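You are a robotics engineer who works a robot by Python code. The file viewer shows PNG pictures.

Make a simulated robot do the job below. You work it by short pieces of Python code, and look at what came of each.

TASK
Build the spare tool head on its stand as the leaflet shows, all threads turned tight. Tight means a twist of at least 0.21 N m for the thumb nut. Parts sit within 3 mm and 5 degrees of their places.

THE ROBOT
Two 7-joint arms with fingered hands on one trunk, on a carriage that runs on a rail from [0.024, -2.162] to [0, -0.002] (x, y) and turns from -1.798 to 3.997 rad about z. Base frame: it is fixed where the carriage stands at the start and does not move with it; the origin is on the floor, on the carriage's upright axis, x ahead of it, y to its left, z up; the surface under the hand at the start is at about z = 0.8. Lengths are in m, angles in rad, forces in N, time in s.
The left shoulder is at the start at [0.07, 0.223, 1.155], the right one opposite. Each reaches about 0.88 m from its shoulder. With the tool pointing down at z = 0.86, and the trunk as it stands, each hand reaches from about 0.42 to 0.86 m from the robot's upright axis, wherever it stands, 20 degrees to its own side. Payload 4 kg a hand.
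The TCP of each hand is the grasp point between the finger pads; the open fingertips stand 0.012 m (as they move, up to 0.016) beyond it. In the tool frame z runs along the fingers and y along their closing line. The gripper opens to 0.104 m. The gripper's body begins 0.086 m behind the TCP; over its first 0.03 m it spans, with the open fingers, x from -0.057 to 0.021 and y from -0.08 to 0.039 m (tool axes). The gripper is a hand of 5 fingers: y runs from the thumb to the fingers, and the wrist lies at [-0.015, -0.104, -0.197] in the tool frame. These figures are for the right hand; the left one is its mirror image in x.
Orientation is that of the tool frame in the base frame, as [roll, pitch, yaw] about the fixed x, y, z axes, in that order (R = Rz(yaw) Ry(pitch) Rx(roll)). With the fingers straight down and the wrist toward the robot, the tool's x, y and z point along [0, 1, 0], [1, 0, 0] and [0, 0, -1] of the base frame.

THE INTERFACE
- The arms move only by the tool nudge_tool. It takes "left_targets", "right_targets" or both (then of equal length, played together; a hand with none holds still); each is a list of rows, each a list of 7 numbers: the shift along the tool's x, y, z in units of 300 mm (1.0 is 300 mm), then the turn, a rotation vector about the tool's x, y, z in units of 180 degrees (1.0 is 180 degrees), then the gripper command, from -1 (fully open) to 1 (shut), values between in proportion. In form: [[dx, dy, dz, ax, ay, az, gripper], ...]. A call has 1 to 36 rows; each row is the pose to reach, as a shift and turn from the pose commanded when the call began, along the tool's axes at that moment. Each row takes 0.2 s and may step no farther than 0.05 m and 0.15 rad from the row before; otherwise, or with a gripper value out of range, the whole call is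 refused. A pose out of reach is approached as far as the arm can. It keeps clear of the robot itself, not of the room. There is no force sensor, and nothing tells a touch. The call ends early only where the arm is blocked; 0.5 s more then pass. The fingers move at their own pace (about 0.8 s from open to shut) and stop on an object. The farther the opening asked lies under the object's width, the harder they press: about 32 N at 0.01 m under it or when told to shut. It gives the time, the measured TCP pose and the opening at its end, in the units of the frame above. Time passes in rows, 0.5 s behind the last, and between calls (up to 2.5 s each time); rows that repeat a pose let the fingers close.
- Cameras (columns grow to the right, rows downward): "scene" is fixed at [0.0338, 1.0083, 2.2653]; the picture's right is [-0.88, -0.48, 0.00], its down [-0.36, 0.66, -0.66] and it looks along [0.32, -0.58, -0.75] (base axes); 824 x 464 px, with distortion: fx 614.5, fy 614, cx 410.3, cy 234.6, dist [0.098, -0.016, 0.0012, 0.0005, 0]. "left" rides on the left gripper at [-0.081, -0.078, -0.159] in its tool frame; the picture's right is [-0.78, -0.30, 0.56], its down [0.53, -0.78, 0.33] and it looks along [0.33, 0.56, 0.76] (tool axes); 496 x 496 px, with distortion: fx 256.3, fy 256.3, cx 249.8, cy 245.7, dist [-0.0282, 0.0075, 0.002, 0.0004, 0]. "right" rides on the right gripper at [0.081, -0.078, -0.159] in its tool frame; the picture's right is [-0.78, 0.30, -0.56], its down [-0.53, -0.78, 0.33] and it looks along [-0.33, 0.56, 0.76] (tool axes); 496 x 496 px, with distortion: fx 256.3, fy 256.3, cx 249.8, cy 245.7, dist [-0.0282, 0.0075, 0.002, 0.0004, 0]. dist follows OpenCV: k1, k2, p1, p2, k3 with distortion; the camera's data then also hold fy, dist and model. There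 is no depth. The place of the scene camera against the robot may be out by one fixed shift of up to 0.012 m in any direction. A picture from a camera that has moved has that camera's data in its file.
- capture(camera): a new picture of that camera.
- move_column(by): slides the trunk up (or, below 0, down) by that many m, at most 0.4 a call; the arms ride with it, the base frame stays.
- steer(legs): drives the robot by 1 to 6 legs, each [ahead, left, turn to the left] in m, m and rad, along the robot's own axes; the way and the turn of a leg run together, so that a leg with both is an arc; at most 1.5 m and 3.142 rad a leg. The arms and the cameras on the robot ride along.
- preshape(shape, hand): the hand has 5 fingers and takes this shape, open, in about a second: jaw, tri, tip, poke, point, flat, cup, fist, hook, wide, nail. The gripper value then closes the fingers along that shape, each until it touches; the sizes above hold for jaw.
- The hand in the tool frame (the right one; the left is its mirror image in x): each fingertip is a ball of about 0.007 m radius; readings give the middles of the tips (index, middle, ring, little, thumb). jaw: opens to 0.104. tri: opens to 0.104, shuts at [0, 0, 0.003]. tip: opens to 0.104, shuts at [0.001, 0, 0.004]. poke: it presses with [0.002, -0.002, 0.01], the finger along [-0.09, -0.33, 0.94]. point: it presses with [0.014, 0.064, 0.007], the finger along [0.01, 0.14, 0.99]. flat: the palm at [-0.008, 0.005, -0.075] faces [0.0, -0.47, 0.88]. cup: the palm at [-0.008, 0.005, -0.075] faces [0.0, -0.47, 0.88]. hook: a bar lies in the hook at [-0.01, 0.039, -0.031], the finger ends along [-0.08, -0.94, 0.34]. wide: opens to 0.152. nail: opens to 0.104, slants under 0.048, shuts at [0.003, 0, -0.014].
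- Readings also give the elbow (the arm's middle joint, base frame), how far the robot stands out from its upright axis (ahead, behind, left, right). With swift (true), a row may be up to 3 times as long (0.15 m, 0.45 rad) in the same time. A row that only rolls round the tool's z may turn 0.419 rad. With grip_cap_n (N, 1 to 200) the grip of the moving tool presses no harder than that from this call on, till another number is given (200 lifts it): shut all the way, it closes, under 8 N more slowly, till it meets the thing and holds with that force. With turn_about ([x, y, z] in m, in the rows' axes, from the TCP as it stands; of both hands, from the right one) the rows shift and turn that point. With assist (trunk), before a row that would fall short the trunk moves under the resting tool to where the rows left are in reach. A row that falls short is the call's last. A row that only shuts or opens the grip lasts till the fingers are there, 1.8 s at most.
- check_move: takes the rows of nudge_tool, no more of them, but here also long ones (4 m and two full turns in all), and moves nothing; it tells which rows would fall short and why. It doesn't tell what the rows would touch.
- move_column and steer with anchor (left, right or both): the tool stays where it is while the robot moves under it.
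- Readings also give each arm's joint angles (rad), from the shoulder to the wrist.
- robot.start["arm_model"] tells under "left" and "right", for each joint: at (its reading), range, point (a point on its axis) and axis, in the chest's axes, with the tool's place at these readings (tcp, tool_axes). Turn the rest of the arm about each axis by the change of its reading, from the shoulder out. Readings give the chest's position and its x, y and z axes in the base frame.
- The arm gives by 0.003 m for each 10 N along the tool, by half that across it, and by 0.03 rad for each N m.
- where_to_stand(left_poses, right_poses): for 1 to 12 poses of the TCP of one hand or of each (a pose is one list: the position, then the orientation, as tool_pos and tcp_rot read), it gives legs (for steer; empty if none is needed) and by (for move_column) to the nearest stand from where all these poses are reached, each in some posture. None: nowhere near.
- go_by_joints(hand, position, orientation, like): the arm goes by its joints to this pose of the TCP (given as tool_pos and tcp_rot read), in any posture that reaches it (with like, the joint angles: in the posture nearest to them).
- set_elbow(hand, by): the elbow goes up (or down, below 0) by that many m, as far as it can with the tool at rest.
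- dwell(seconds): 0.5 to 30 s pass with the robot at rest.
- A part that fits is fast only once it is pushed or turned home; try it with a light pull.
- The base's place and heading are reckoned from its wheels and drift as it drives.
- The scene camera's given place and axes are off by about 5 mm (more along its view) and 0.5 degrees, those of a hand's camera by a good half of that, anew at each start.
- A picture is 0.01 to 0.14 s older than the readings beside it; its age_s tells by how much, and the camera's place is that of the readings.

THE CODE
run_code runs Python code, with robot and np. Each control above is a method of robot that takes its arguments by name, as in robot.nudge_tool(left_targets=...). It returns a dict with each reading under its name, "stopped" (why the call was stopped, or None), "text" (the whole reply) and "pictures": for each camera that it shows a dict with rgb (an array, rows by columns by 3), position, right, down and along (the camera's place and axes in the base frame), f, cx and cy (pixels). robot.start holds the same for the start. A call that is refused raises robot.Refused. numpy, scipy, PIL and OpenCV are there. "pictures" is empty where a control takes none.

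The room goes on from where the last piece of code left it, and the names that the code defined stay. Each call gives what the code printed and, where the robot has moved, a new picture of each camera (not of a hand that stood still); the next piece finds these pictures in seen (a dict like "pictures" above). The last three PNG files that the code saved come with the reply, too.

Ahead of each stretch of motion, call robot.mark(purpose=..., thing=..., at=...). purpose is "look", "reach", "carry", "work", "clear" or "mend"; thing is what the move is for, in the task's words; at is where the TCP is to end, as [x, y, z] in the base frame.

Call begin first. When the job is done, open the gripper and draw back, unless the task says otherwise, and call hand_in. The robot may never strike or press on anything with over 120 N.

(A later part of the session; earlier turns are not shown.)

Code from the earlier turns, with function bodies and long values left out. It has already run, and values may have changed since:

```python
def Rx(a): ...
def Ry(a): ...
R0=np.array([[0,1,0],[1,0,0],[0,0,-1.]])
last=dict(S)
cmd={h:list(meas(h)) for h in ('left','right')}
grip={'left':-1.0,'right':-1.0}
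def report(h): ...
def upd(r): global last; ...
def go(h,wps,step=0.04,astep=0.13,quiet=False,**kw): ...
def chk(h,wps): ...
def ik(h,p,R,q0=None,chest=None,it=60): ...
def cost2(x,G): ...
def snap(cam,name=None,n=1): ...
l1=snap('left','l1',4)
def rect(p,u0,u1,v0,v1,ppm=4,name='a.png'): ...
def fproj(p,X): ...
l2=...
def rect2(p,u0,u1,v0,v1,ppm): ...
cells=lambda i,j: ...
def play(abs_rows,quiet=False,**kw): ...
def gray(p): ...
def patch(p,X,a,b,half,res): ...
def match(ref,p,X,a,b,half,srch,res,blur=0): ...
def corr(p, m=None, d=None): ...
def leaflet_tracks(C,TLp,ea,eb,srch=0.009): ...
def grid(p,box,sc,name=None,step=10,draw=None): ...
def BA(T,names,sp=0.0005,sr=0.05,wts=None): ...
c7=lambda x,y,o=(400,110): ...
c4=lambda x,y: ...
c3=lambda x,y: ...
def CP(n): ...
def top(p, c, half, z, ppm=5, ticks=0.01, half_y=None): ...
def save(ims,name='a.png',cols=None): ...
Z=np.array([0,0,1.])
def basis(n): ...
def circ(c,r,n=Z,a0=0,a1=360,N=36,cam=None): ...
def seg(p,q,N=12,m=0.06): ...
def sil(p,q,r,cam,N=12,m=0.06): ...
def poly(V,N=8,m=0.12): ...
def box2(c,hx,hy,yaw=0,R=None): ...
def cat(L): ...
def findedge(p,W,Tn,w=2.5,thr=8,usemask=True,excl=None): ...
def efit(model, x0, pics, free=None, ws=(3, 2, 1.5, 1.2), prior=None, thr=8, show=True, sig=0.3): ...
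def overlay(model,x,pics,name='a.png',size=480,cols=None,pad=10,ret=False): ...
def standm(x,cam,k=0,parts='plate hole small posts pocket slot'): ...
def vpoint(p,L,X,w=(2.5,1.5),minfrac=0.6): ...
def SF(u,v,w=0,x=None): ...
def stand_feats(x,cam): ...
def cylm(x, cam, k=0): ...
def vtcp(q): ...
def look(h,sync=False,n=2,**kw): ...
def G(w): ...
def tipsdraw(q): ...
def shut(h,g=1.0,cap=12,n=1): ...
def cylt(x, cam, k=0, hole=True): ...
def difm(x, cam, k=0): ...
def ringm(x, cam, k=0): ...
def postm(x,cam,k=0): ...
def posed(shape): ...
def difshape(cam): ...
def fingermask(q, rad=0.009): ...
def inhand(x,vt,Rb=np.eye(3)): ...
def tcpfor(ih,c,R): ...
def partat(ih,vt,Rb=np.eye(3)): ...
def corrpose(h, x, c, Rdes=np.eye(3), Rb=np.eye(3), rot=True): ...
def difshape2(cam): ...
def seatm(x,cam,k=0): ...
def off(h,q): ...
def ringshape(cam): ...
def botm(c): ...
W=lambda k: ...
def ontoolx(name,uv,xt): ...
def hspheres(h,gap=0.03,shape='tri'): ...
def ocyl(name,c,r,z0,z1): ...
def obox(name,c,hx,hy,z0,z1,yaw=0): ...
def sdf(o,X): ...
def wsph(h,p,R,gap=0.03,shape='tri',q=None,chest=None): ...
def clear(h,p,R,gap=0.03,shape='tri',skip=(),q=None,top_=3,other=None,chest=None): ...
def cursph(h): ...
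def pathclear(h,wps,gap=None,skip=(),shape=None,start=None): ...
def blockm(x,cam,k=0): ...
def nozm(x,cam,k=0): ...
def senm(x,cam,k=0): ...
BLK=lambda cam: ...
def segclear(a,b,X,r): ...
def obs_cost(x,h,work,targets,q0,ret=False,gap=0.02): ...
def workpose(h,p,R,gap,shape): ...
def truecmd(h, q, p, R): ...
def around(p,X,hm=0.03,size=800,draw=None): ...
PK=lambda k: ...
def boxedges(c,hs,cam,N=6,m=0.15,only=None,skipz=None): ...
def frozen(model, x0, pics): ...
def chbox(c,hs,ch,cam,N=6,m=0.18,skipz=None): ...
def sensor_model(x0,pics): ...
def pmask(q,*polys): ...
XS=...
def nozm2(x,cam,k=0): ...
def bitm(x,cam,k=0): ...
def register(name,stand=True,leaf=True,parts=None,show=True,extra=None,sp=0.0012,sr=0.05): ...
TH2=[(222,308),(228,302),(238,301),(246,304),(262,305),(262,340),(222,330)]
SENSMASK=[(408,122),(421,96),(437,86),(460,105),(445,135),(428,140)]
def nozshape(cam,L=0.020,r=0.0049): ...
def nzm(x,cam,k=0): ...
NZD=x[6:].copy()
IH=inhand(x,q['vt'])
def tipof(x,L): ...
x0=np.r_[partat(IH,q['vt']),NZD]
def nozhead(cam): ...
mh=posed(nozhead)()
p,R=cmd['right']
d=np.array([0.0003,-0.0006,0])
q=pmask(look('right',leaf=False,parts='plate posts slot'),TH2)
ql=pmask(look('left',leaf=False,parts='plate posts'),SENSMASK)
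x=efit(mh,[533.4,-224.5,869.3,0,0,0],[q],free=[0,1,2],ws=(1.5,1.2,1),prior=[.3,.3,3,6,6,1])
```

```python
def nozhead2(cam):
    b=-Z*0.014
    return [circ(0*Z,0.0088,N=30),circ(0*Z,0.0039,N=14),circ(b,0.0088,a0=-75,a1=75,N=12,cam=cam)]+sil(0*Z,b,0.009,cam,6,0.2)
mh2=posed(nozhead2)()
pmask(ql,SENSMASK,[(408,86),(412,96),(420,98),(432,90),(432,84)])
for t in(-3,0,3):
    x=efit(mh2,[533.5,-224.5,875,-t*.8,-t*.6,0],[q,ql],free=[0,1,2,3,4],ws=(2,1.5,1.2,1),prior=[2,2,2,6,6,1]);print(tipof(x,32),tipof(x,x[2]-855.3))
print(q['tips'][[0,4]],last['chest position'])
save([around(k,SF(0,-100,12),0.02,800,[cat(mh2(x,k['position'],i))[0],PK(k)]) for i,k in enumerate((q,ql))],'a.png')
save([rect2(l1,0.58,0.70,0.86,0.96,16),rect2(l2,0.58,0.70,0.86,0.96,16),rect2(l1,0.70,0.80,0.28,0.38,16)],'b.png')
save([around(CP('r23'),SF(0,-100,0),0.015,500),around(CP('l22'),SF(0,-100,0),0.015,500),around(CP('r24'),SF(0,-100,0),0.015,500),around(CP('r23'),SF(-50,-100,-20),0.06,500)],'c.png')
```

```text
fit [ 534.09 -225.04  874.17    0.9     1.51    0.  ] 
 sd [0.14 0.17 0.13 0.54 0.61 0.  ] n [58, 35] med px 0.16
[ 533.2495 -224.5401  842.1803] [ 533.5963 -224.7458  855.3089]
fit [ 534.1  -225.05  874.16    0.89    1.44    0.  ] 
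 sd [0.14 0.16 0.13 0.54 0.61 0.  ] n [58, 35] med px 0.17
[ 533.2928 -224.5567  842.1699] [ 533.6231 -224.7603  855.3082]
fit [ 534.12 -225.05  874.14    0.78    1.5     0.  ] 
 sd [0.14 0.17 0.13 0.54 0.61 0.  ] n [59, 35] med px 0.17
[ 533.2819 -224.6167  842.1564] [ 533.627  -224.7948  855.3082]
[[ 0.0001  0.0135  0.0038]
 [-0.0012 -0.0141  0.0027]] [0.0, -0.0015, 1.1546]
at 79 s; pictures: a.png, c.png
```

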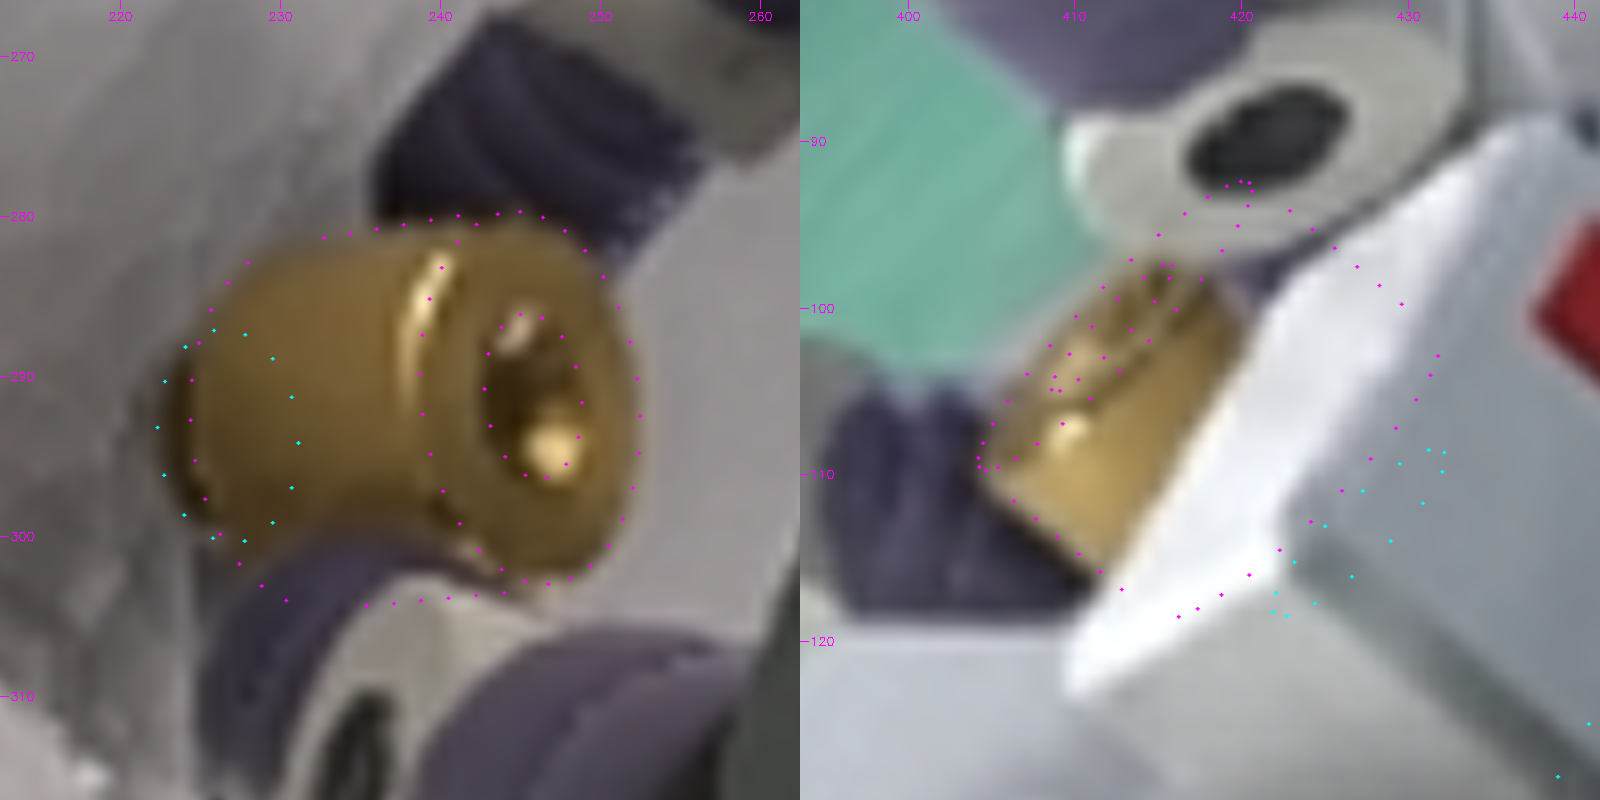

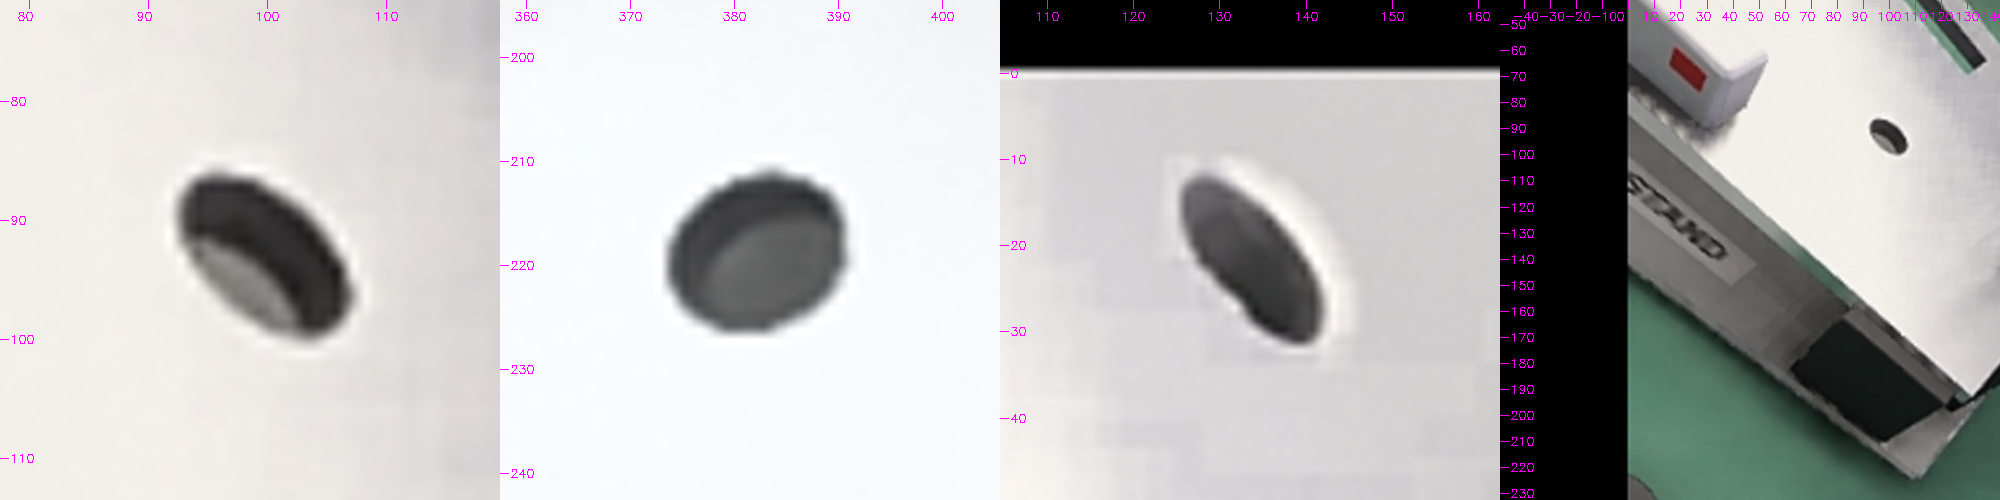

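```python
p,R=cmd['right']
go('right',[(p+Z*0.005,R,None),(p+Z*0.007,R,G(0.028))])
q=pmask(look('right',leaf=False,parts='plate posts slot'));ql=pmask(look('left',leaf=False,parts='plate posts'),SENSMASK)
x=efit(mh2,[533.5,-224.5,874,0,0,0],[q,ql],free=[0,1,2,3,4],ws=(2,1.5,1.2,1),prior=[2,2,2,6,6,1])
save([around(k,SF(0,-100,12),0.025,700,[cat(mh2(x,k['position'],i))[0],PK(k)]) for i,k in enumerate((q,ql))],'a.png')
B_=[rect2(l1,0.58,0.70,0.86,0.96,12),rect2(l2,0.58,0.70,0.86,0.96,12),rect2(l1,0.70,0.80,0.28,0.38,12)];save(B_,'b.png')
```

```text
right pos [ 0.5328 -0.2257  0.8752] err mm [-1.1 -0.7  0.2] rot err deg [-0.11 -0.11  0.17] gap 0.0199 t 80.1
r31 reg: leaf 0 edges 76 med px 0.12 d mm [-0.3  2.1 -0.2] sd [0.12 0.11 0.15]
  vis tcp [ 531.8 -223.9  875.2] vis-cmd [-2.1  1.1  0.2] [0.11 0.02 0.18]
l32 reg: leaf 0 edges 116 med px 0.13 d mm [-1.   2.1 -2.2] sd [0.24 0.13 0.23]
  vis tcp [513.3   6.5 908.5] vis-cmd [ 0.3 -0.4 -0.2] [-0.04  0.02 -0.04]
fit [ 534.01 -224.75  874.04   -0.85    0.35    0.  ] 
 sd [0.12 0.14 0.11 0.56 0.51 0.  ] n [67, 47] med px 0.22
at 80 s; pictures: scene, right, a.png, b.png
```

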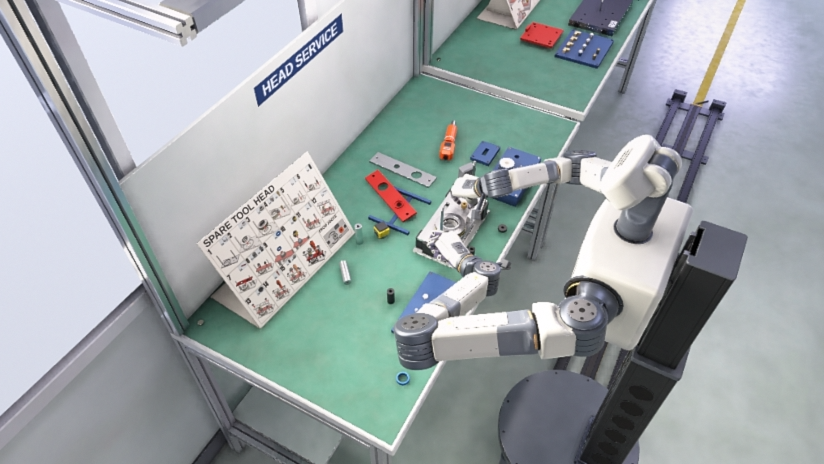

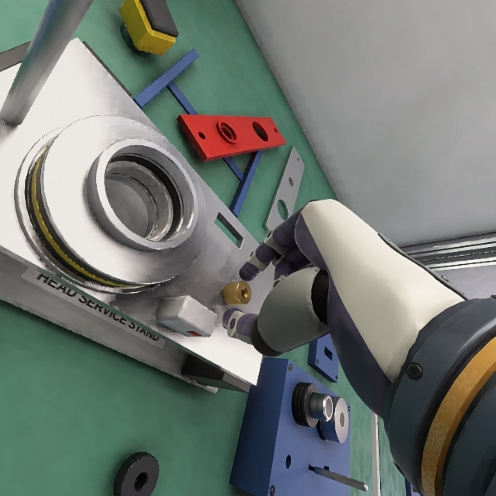

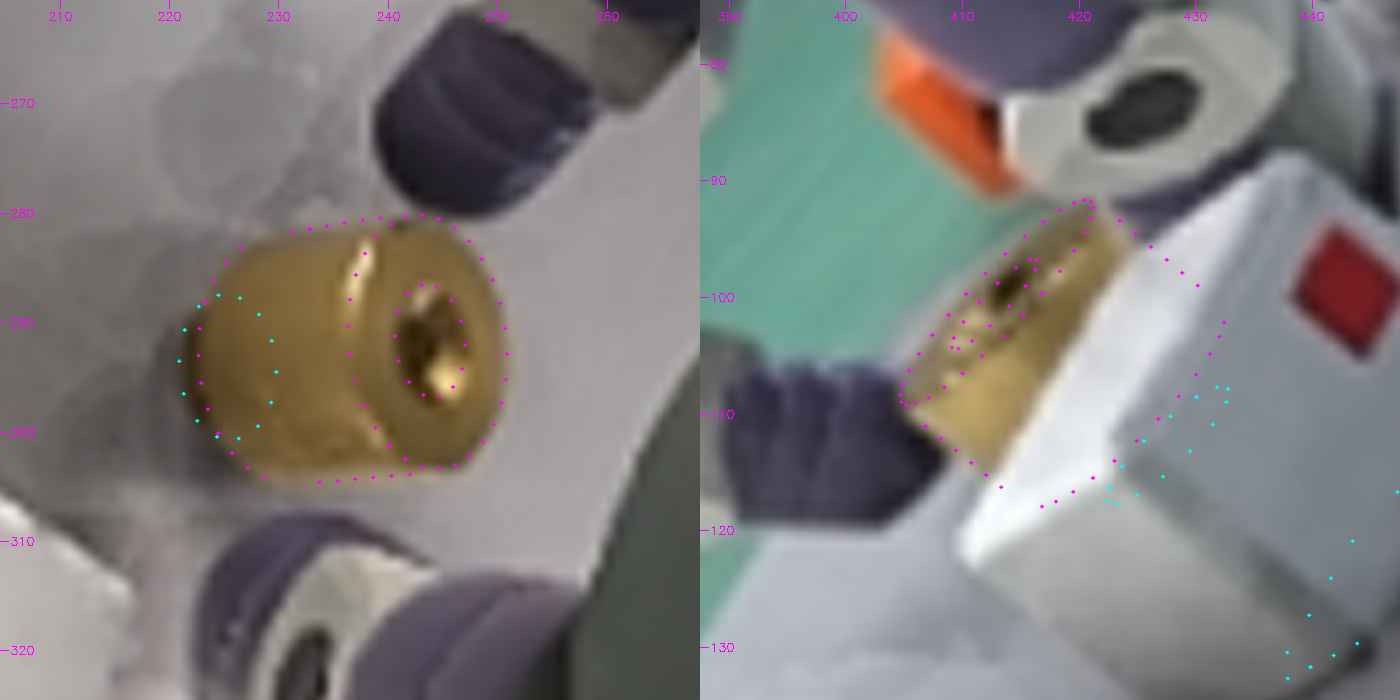

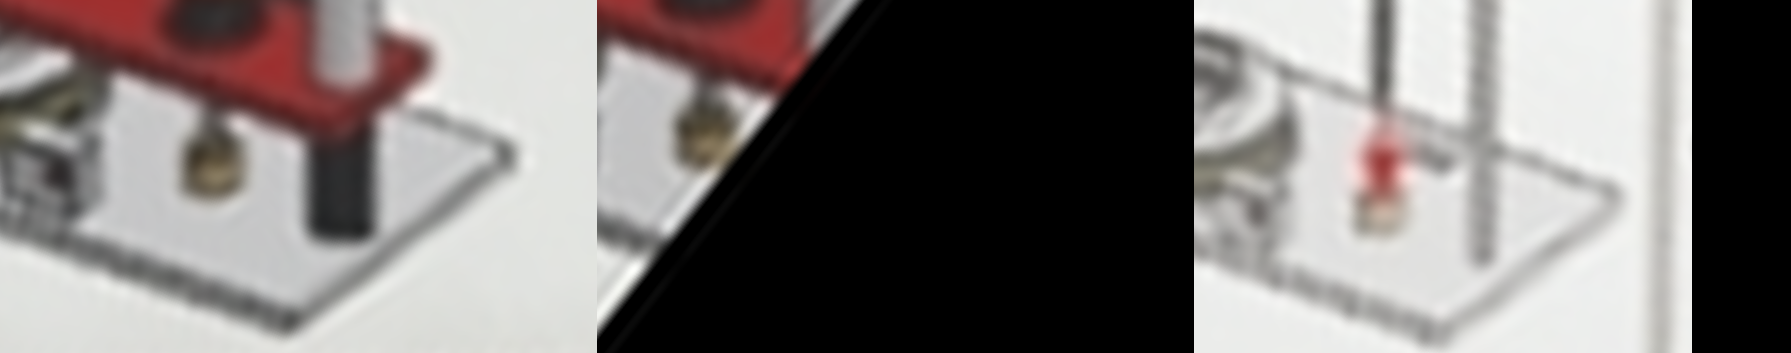

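```python
robot.mark(purpose='work',thing='brass nozzle of step 4, pressed home',at=SF(0,-100,16).tolist())
p,R=cmd['right'];p=p+np.array([0.0006,-0.0003,0.0008])
go('right',[(p,R,None)],quiet=True)
shut('right',1.0,28)
go('right',[(p-Z*0.012,R,None,0.003)])
q=pmask(look('right',leaf=False,parts='plate posts slot'),TH2);ql=pmask(look('left',leaf=False,parts='plate posts'),SENSMASK)
print(q['tips'][[0,4]])
xa=[533.5,-224.5,869.3,0,0,0]
save([around(k,SF(0,-100,12),0.025,700,[cat(mh2(np.array(xa),k['position'],i))[0],PK(k)]) for i,k in enumerate((q,ql))],'a.png')
```

```text
right pos [ 0.5335 -0.2265  0.875 ] err mm [-1.  -1.2 -0.8] rot err deg [ 0.06 -0.11  0.11] gap 0.0092 t 82.4
[[0.0004, 0.0106, 0.0035], [-0.0092, -0.0032, -0.0529], [-0.0008, -0.014, 0.0024]]
right pos [ 0.534  -0.2268  0.8713] err mm [-0.5 -1.5  7.5] rot err deg [ 0.11 -0.71  0.15] gap 0.0092 t 83.5
r32 reg: leaf 0 edges 72 med px 0.11 d mm [-0.3  2.4 -0.8] sd [0.12 0.11 0.17]
  vis tcp [ 533.2 -224.7  871.9] vis-cmd [-1.4  0.6  8.1] [ 0.05 -0.69  0.02]
l33 reg: leaf 0 edges 115 med px 0.16 d mm [-2.7 -0.8 -1.2] sd [0.23 0.13 0.23]
  vis tcp [511.    6.7 909.7] vis-cmd [-2.  -0.2  1. ] [ 0.07 -0.1   0.06]
[[ 0.0004  0.0106  0.0035]
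 [-0.0032 -0.0143  0.0017]]
at 84 s; pictures: scene, right, a.png
```

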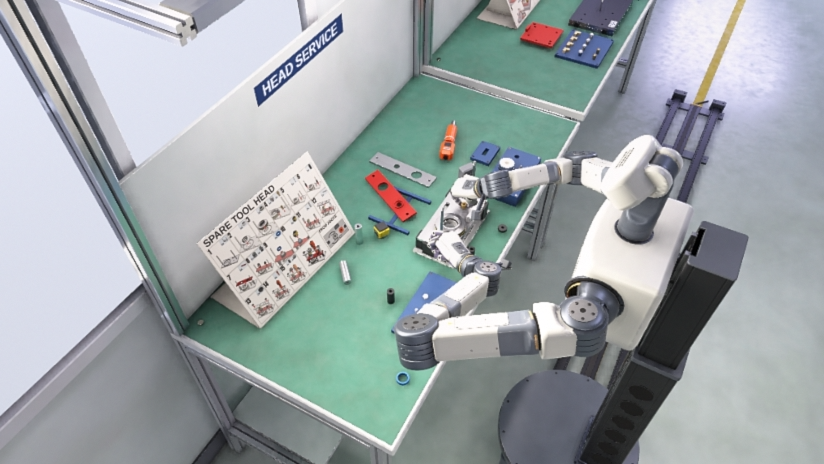

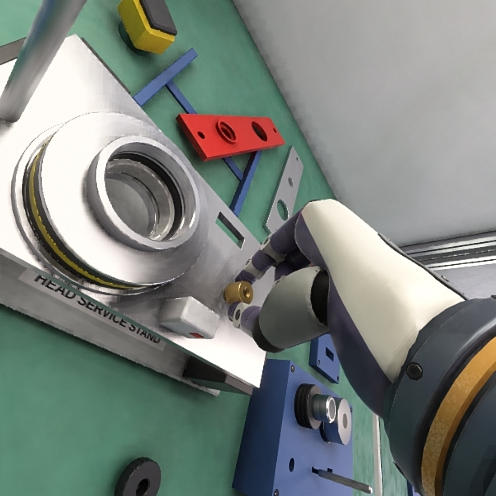

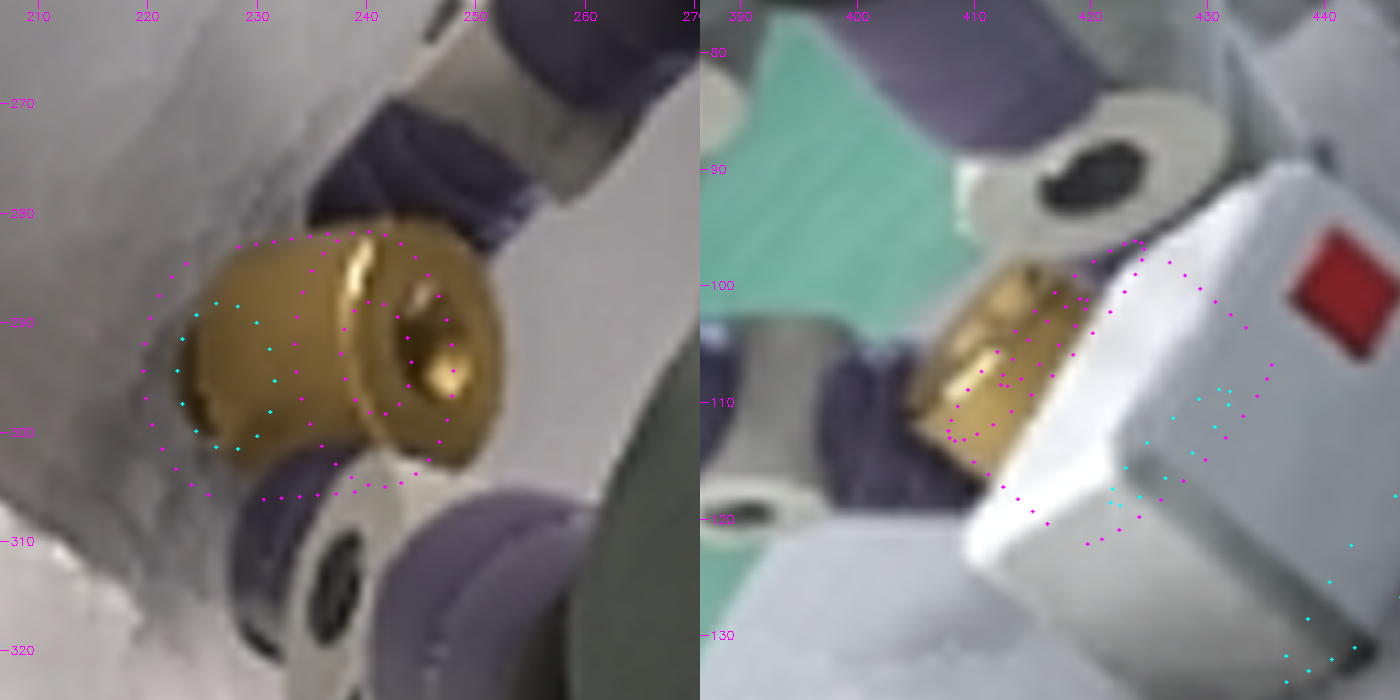

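```python
save([around(CP('l28'),(0.5328,-0.2256,0.882),0.016,650),around(CP('l29'),(0.533,-0.2235,0.877),0.016,650),around(CP('r26'),(0.4415,-0.3897,0.878),0.02,650)],'a.png')
k=CP('l27');pts=np.array([SF(0,-100,-z) for z in(0,6,13,18,30,50)])
save([grid(CP('l27'),(380,60,496,260),5,draw=[pts]),grid(CP('r24'),(0,0,240,200),5,draw=[pts])],'b.png')
B_=[rect2(l1,0.56,0.635,0.12,0.185,22),rect2(l2,0.56,0.635,0.12,0.185,22),rect2(l1,0.54,0.615,0.22,0.34,14)];save(B_,'c.png')
```

```text
at 84 s; pictures: a.png
```

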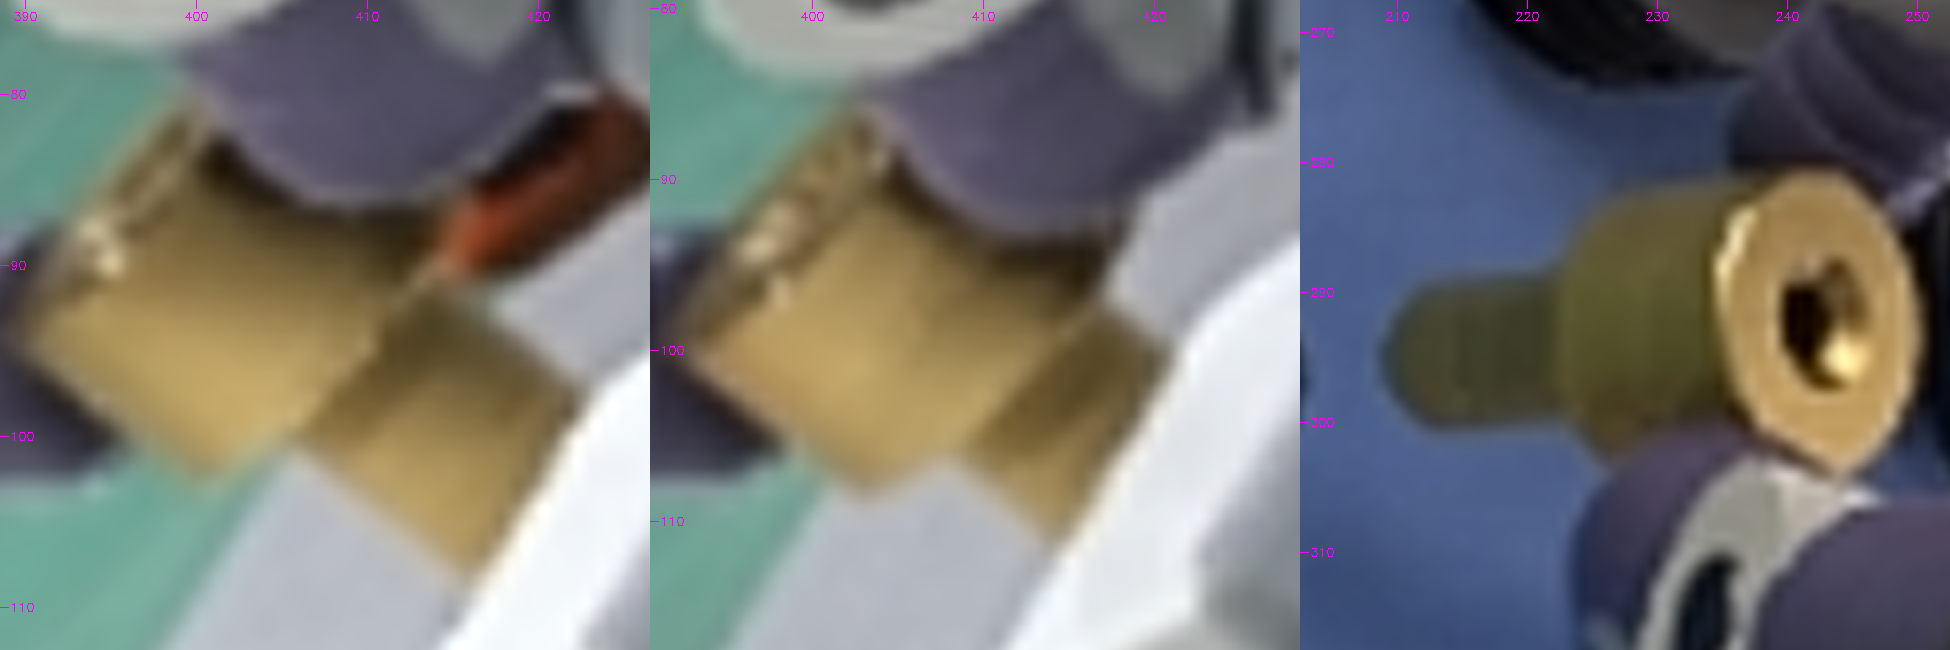

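View /workdir/runs/start0/b.png

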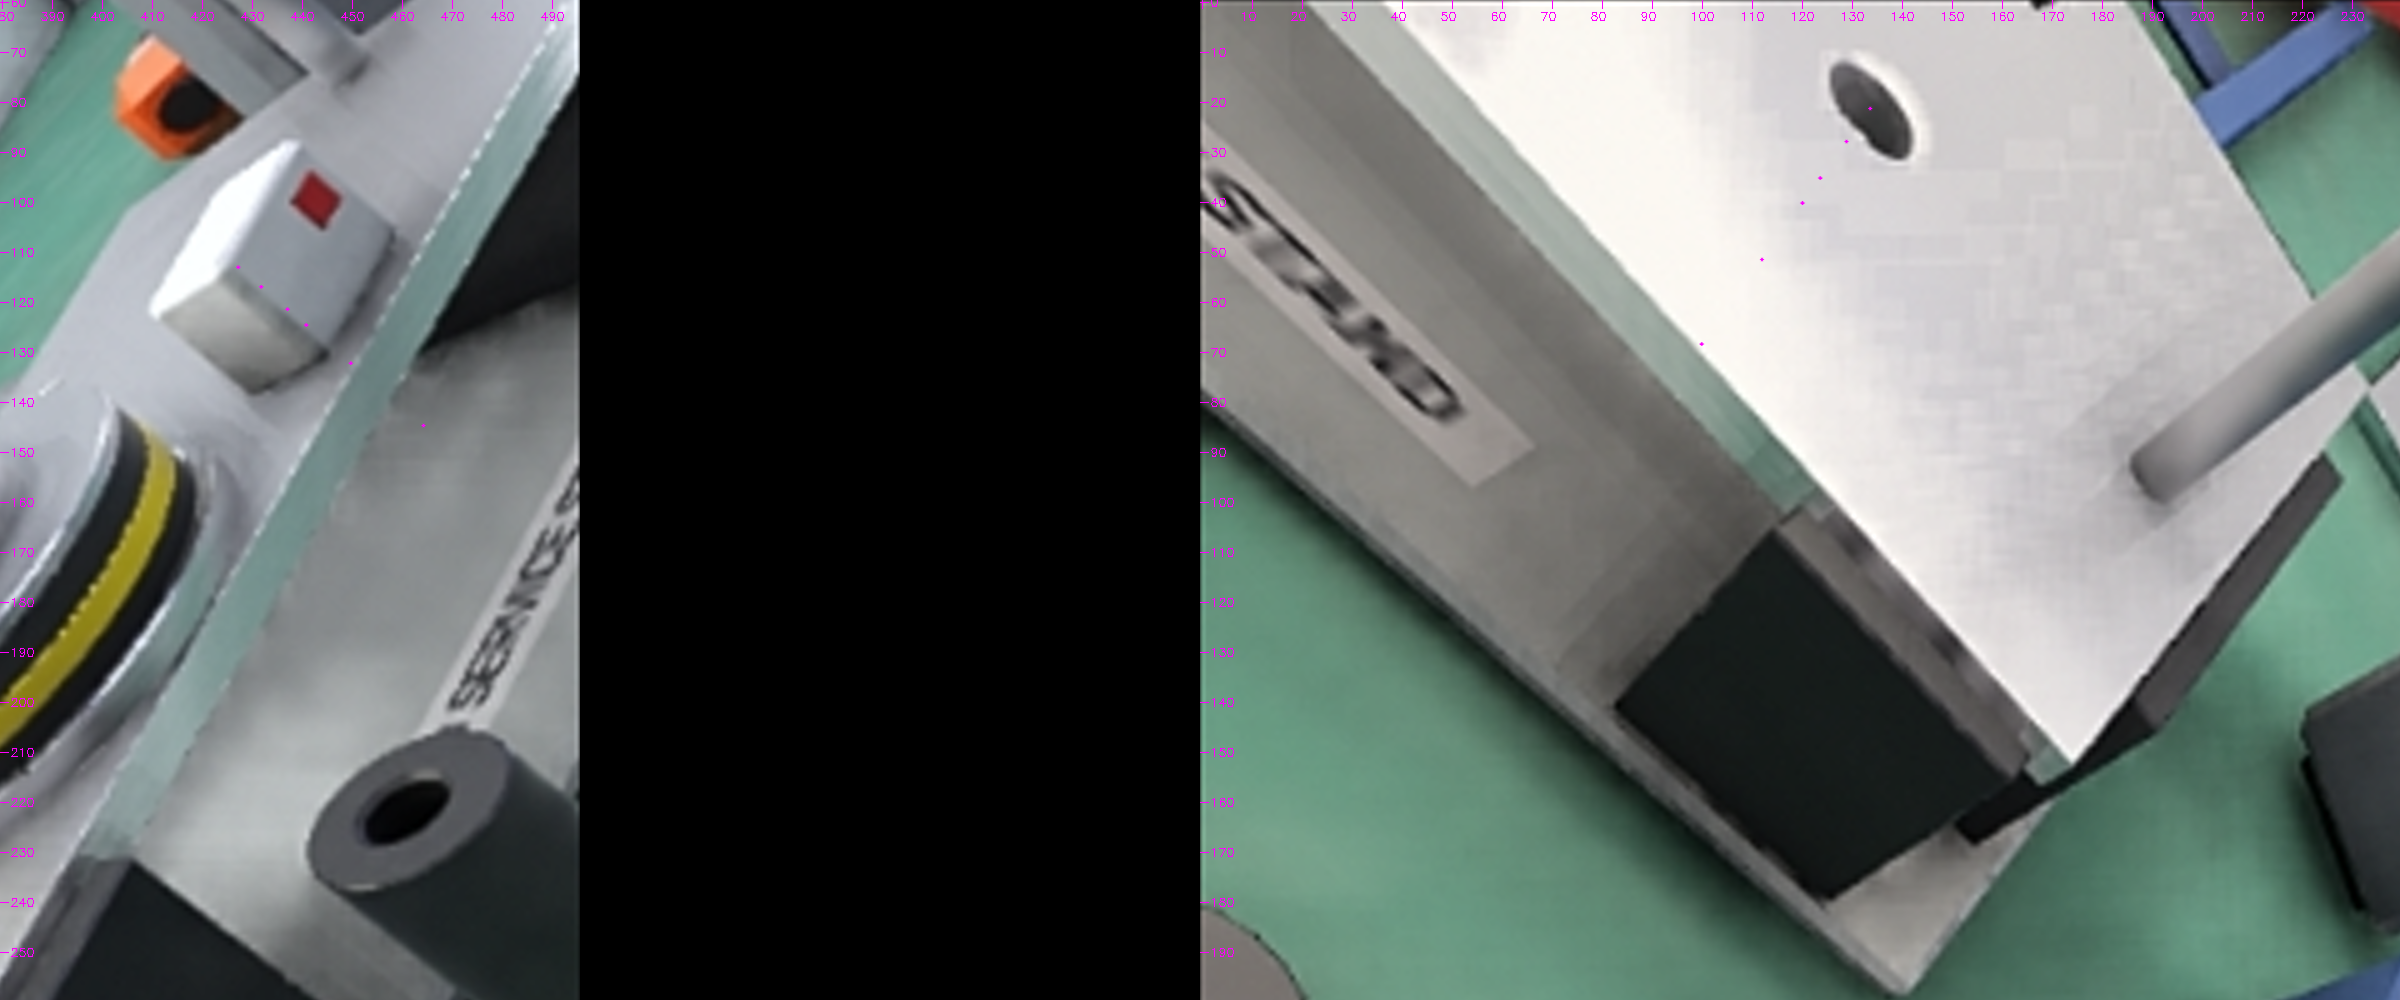

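View /workdir/runs/start0/c.png

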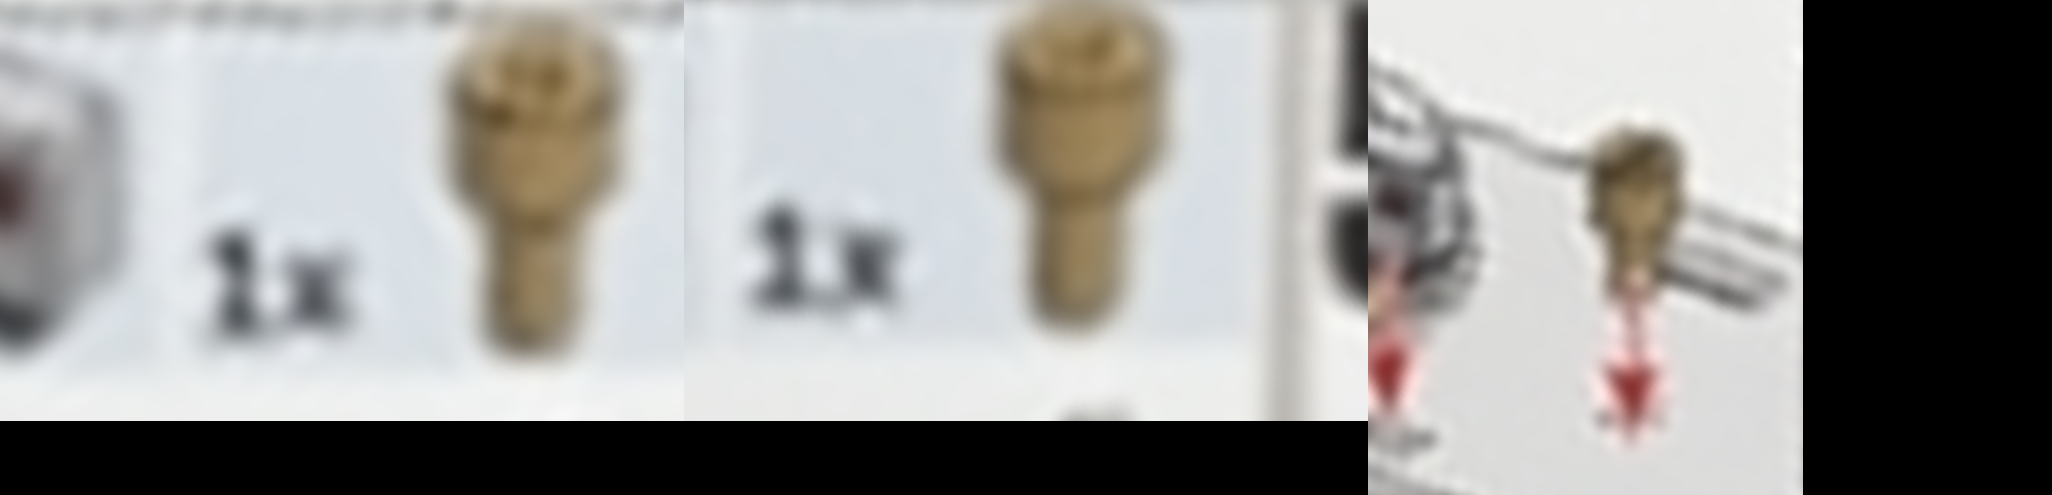

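```python
p,R=cmd['right']
go('right',[(p+Z*0.0095,R,None,0.005)],quiet=True)
shut('right',G(0.028),12)
RP=Rx(-13)@Ry(-17)@R0
POKE=np.array([0.002,-0.002,0.0135])
pp=SF(0,XS[9],18.8)-RP@POKE
print(pp,clear('right',pp,RP,0.01,'tip',top_=4),clear('right',pp-Z*0.006,RP,0.01,'tip',top_=4))
wr=[(p+Z*0.035,R,None),(pp+[-0.002,0.004,0.04],RP,None)]
pathclear('right',wr,skip=('stand',));chk('right',wr+[(pp-Z*0.02,RP)])
go('right',wr)
upd(robot.preshape(shape='poke',hand='right'));print(last['right_fingertips'],last['right_finger_gap'])
q=pmask(look('right',leaf=False,parts='plate posts slot'));ql=pmask(look('left',leaf=False,parts='plate posts'),SENSMASK)
v,Rv=q['vt'];dr=[(v+Rv@POKE,(255,0,0)),(v+q['tips']@Rv.T,(255,255,0)),(v+Rv@np.array([0.002,-0.002,0.01]),(0,255,0))]
save([around(k,SF(0,-100,45),0.05,800,dr) for i,k in enumerate((q,ql))],'a.png')
```

```text
right pos [ 0.5329 -0.2274  0.8727] err mm [-1.6 -2.1 -0.6] rot err deg [ 0.12 -0.06  0.15] gap 0.0298 t 85.6
[[0.0004, 0.0223, 0.0037], [-0.0085, -0.003, -0.0502], [0.0004, -0.0223, 0.0031]]
[ 0.5314 -0.2235  0.8877] [(6.6, 'postR', 'little'), (12.9, 'sensor', 'thumb'), (15.7, 'stand', 'thumb'), (41.8, 'ringlight', 'index')] [(6.6, 'postR', 'little'), (9.7, 'stand', 'thumb'), (10.3, 'sensor', 'thumb'), (40.4, 'ringlight', 'index')]
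right path clearance [(10.3, 'postR', 'little', 0.62), (11.1, 'sensor', 'thumb', 0.0), (40.8, 'ringlight', 'thumb', 0.0), (51.8, 'other index', 'camera', 0.0), (75.3, 'other palm', 'camera', 0.5)] ik err 0.0002 q end [ 0.72  0.85 -0.85  2.29  0.25 -1.58  0.88]
every row is in reach
right fingertips at the last pose, as now bent (base frame): [[0.553, -0.225, 0.87], [0.513, -0.223, 0.915], [0.508, -0.238, 0.925], [0.505, -0.248, 0.934], [0.51, -0.227, 0.859]]
right pos [ 0.5292 -0.2201  0.9279] err mm [-0.2 -0.6  0.2] rot err deg [0.22 0.06 0.17] gap 0.0289 t 87.0
[[0.0004, 0.0043, 0.0053], [-0.0087, -0.0033, -0.0451], [-0.025, -0.0075, -0.0518], [-0.0369, -0.0076, -0.0559], [0.012, -0.0004, -0.037]] 0.0001
r33 reg: leaf 0 edges 102 med px 0.09 d mm [-0.   0.4 -0.1] sd [0.14 0.15 0.17]
  vis tcp [ 527.2 -219.4  927.7] vis-cmd [-2.2  0.1  0. ] [0.15 0.12 0.21]
l34 reg: leaf 0 edges 121 med px 0.16 d mm [-1.3 -0.1 -1.5] sd [0.23 0.13 0.23]
  vis tcp [512.8   6.  908.8] vis-cmd [-0.2 -1.   0.1] [0.03 0.03 0.01]
at 89 s; pictures: scene, right, a.png
```

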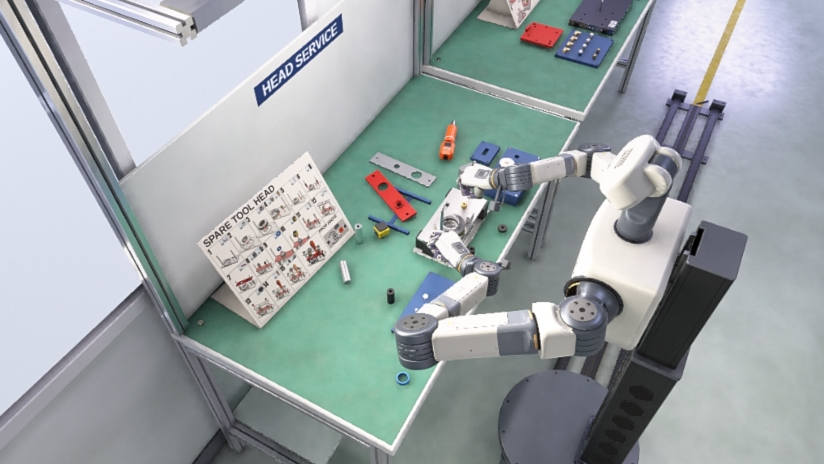

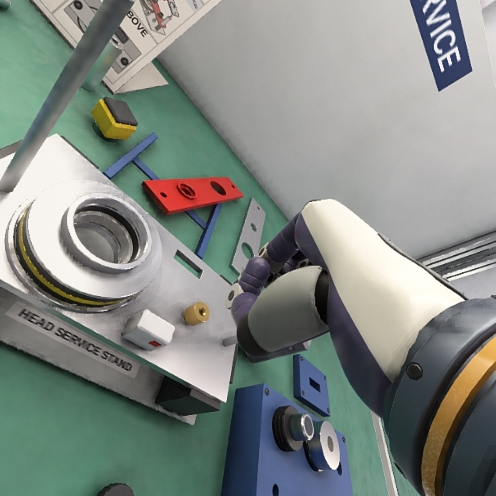

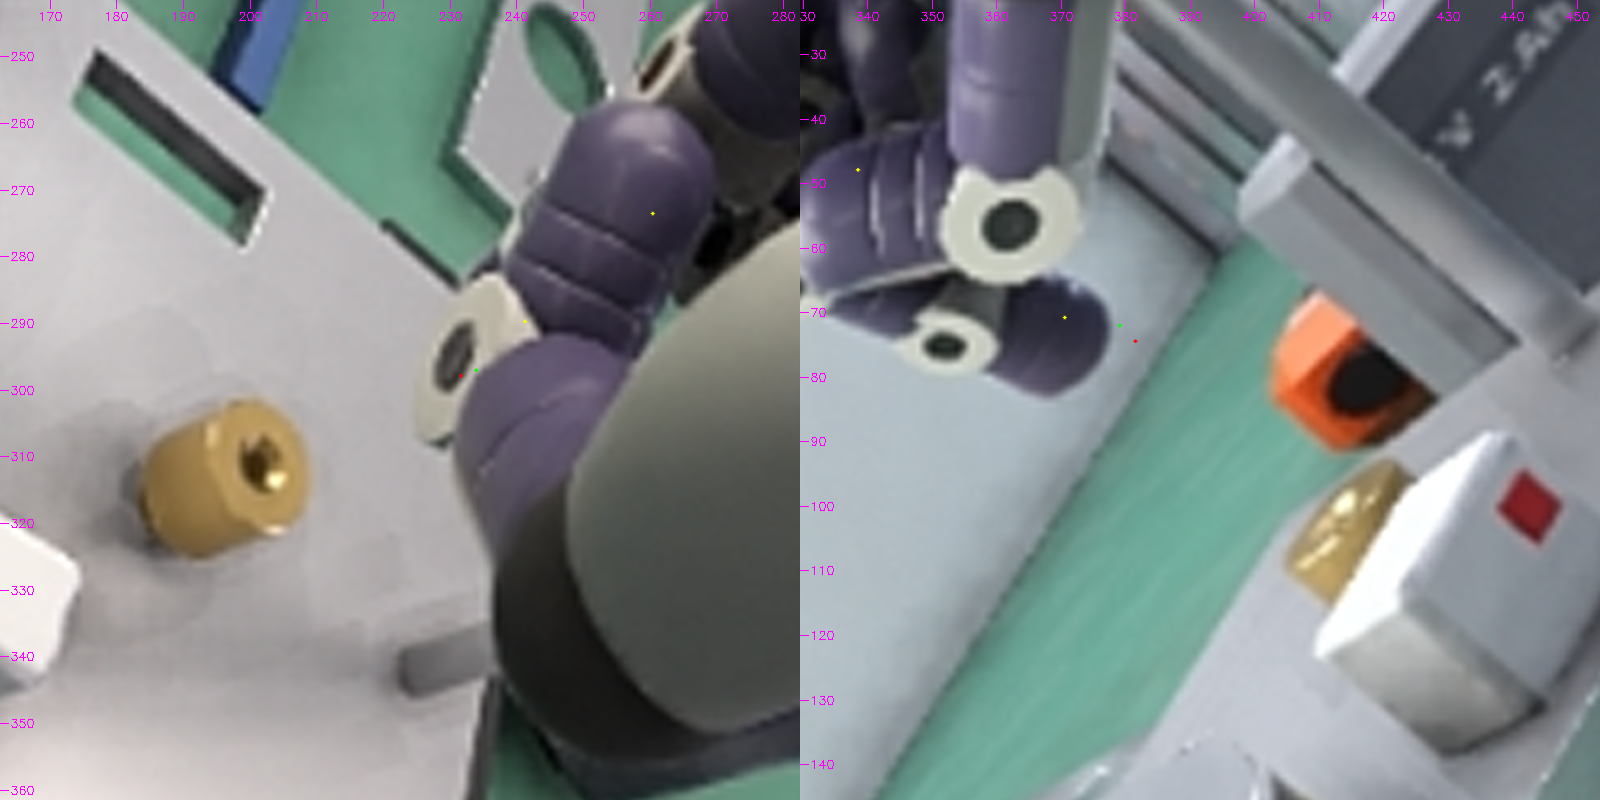

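```python
tipI=np.array([0.0005,0.0035,0.0053])
pt=SF(0,XS[9],18.8+6.5)-RP@tipI
pc,Rc=truecmd('right',q,pt,RP)
grip['right']=-1
go('right',[(pc+Z*0.006,Rc,None,0.012),(pc-Z*0.002,Rc,None,0.004)])
q=pmask(look('right',leaf=False,parts='plate posts slot'));ql=pmask(look('left',leaf=False,parts='plate posts'),SENSMASK)
v,Rv=q['vt'];print(v+Rv@q['tips'][0]);dr=[(v+q['tips']@Rv.T,(255,255,0))]
ims=[around(k,SF(0,-100,20),0.025,600,dr) for i,k in enumerate((q,ql))]
save(ims,'a.png')
```

```text
right pos [ 0.5306 -0.2253  0.8853] err mm [-0.2 -1.1  2.7] rot err deg [ 0.32 -0.16  0.4 ] gap 0.0001 t 90.3
r34 reg: leaf 0 edges 83 med px 0.1 d mm [-1.2  1.4 -1.5] sd [0.11 0.15 0.16]
  vis tcp [ 528.9 -223.9  886. ] vis-cmd [-1.9  0.3  3.4] [ 0.31 -0.1   0.41]
l35 reg: leaf 0 edges 103 med px 0.15 d mm [-1.5 -0.4 -0. ] sd [0.25 0.14 0.24]
  vis tcp [512.4   6.2 909.1] vis-cmd [-0.6 -0.8  0.4] [ 0.02  0.01 -0.01]
[ 0.5282 -0.223   0.8824]
at 90 s; pictures: scene, right, a.png
```

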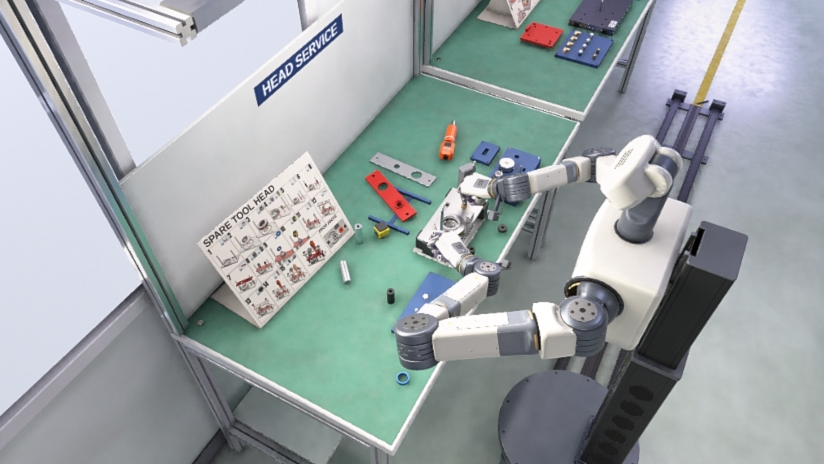

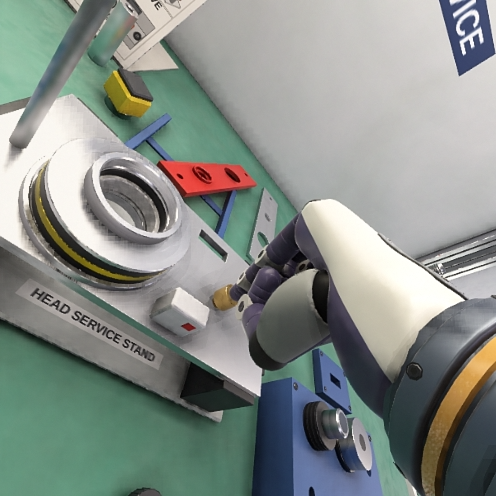

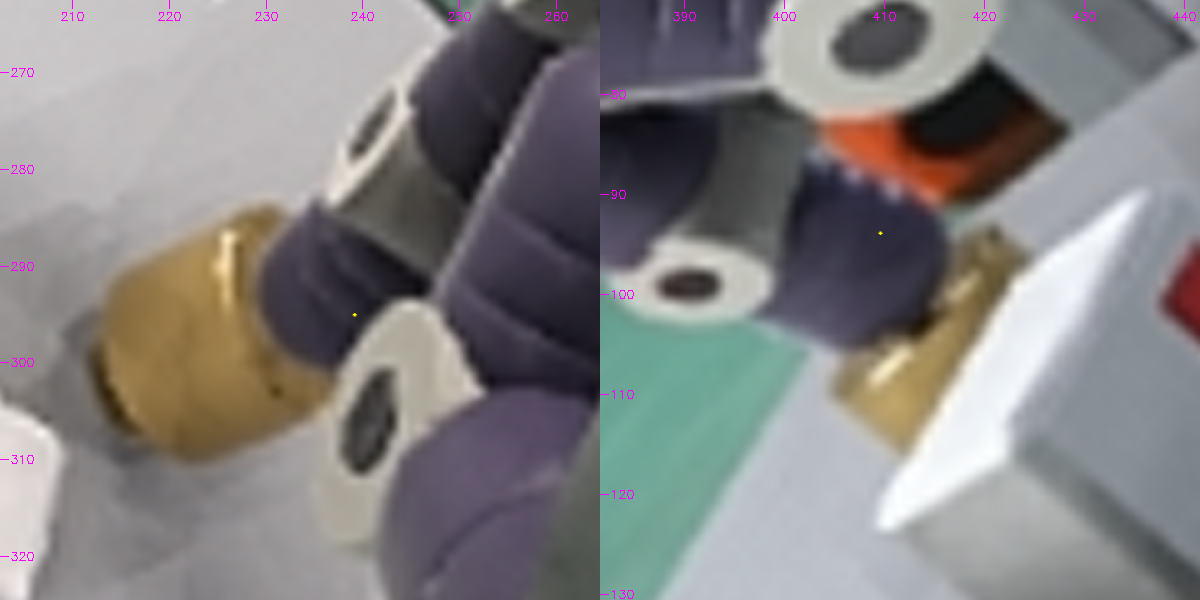

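```python
print(q['tips'][0])
p,R=cmd['right']
go('right',[(p-Z*0.009,R,None,0.003)])
q=pmask(look('right',leaf=False,parts='plate posts slot'));ql=pmask(look('left',leaf=False,parts='plate posts'),SENSMASK)
v,Rv=q['vt'];print(v+Rv@q['tips'][0],q['tips'][0]);dr=[(v+q['tips']@Rv.T,(255,255,0))]
save([around(k,SF(0,-100,16),0.025,600,dr+[cat(mh2(np.array(xa),k['position'],i))[0]]) for i,k in enumerate((q,ql))],'a.png')
```

```text
[ 0.0017 -0.0016  0.003 ]
right pos [ 0.5297 -0.2255  0.8862] err mm [-1.1 -1.3 12.6] rot err deg [ 0.14 -1.11  0.51] gap 0.0001 t 91.3
r35 reg: leaf 0 edges 80 med px 0.13 d mm [-1.   0.8 -0.3] sd [0.11 0.16 0.17]
  vis tcp [ 528.3 -224.   881.5] vis-cmd [-2.5  0.2  7.9] [ 0.12 -0.76  0.47]
l36 reg: leaf 0 edges 101 med px 0.15 d mm [-1.7 -0.3  0.1] sd [0.27 0.14 0.25]
  vis tcp [511.8   6.5 909. ] vis-cmd [-1.2 -0.5  0.3] [ 0.02  0.01 -0.01]
[ 0.5308 -0.2225  0.8786] [0.0021 0.0016 0.0032]
at 92 s; pictures: scene, right, a.png
```

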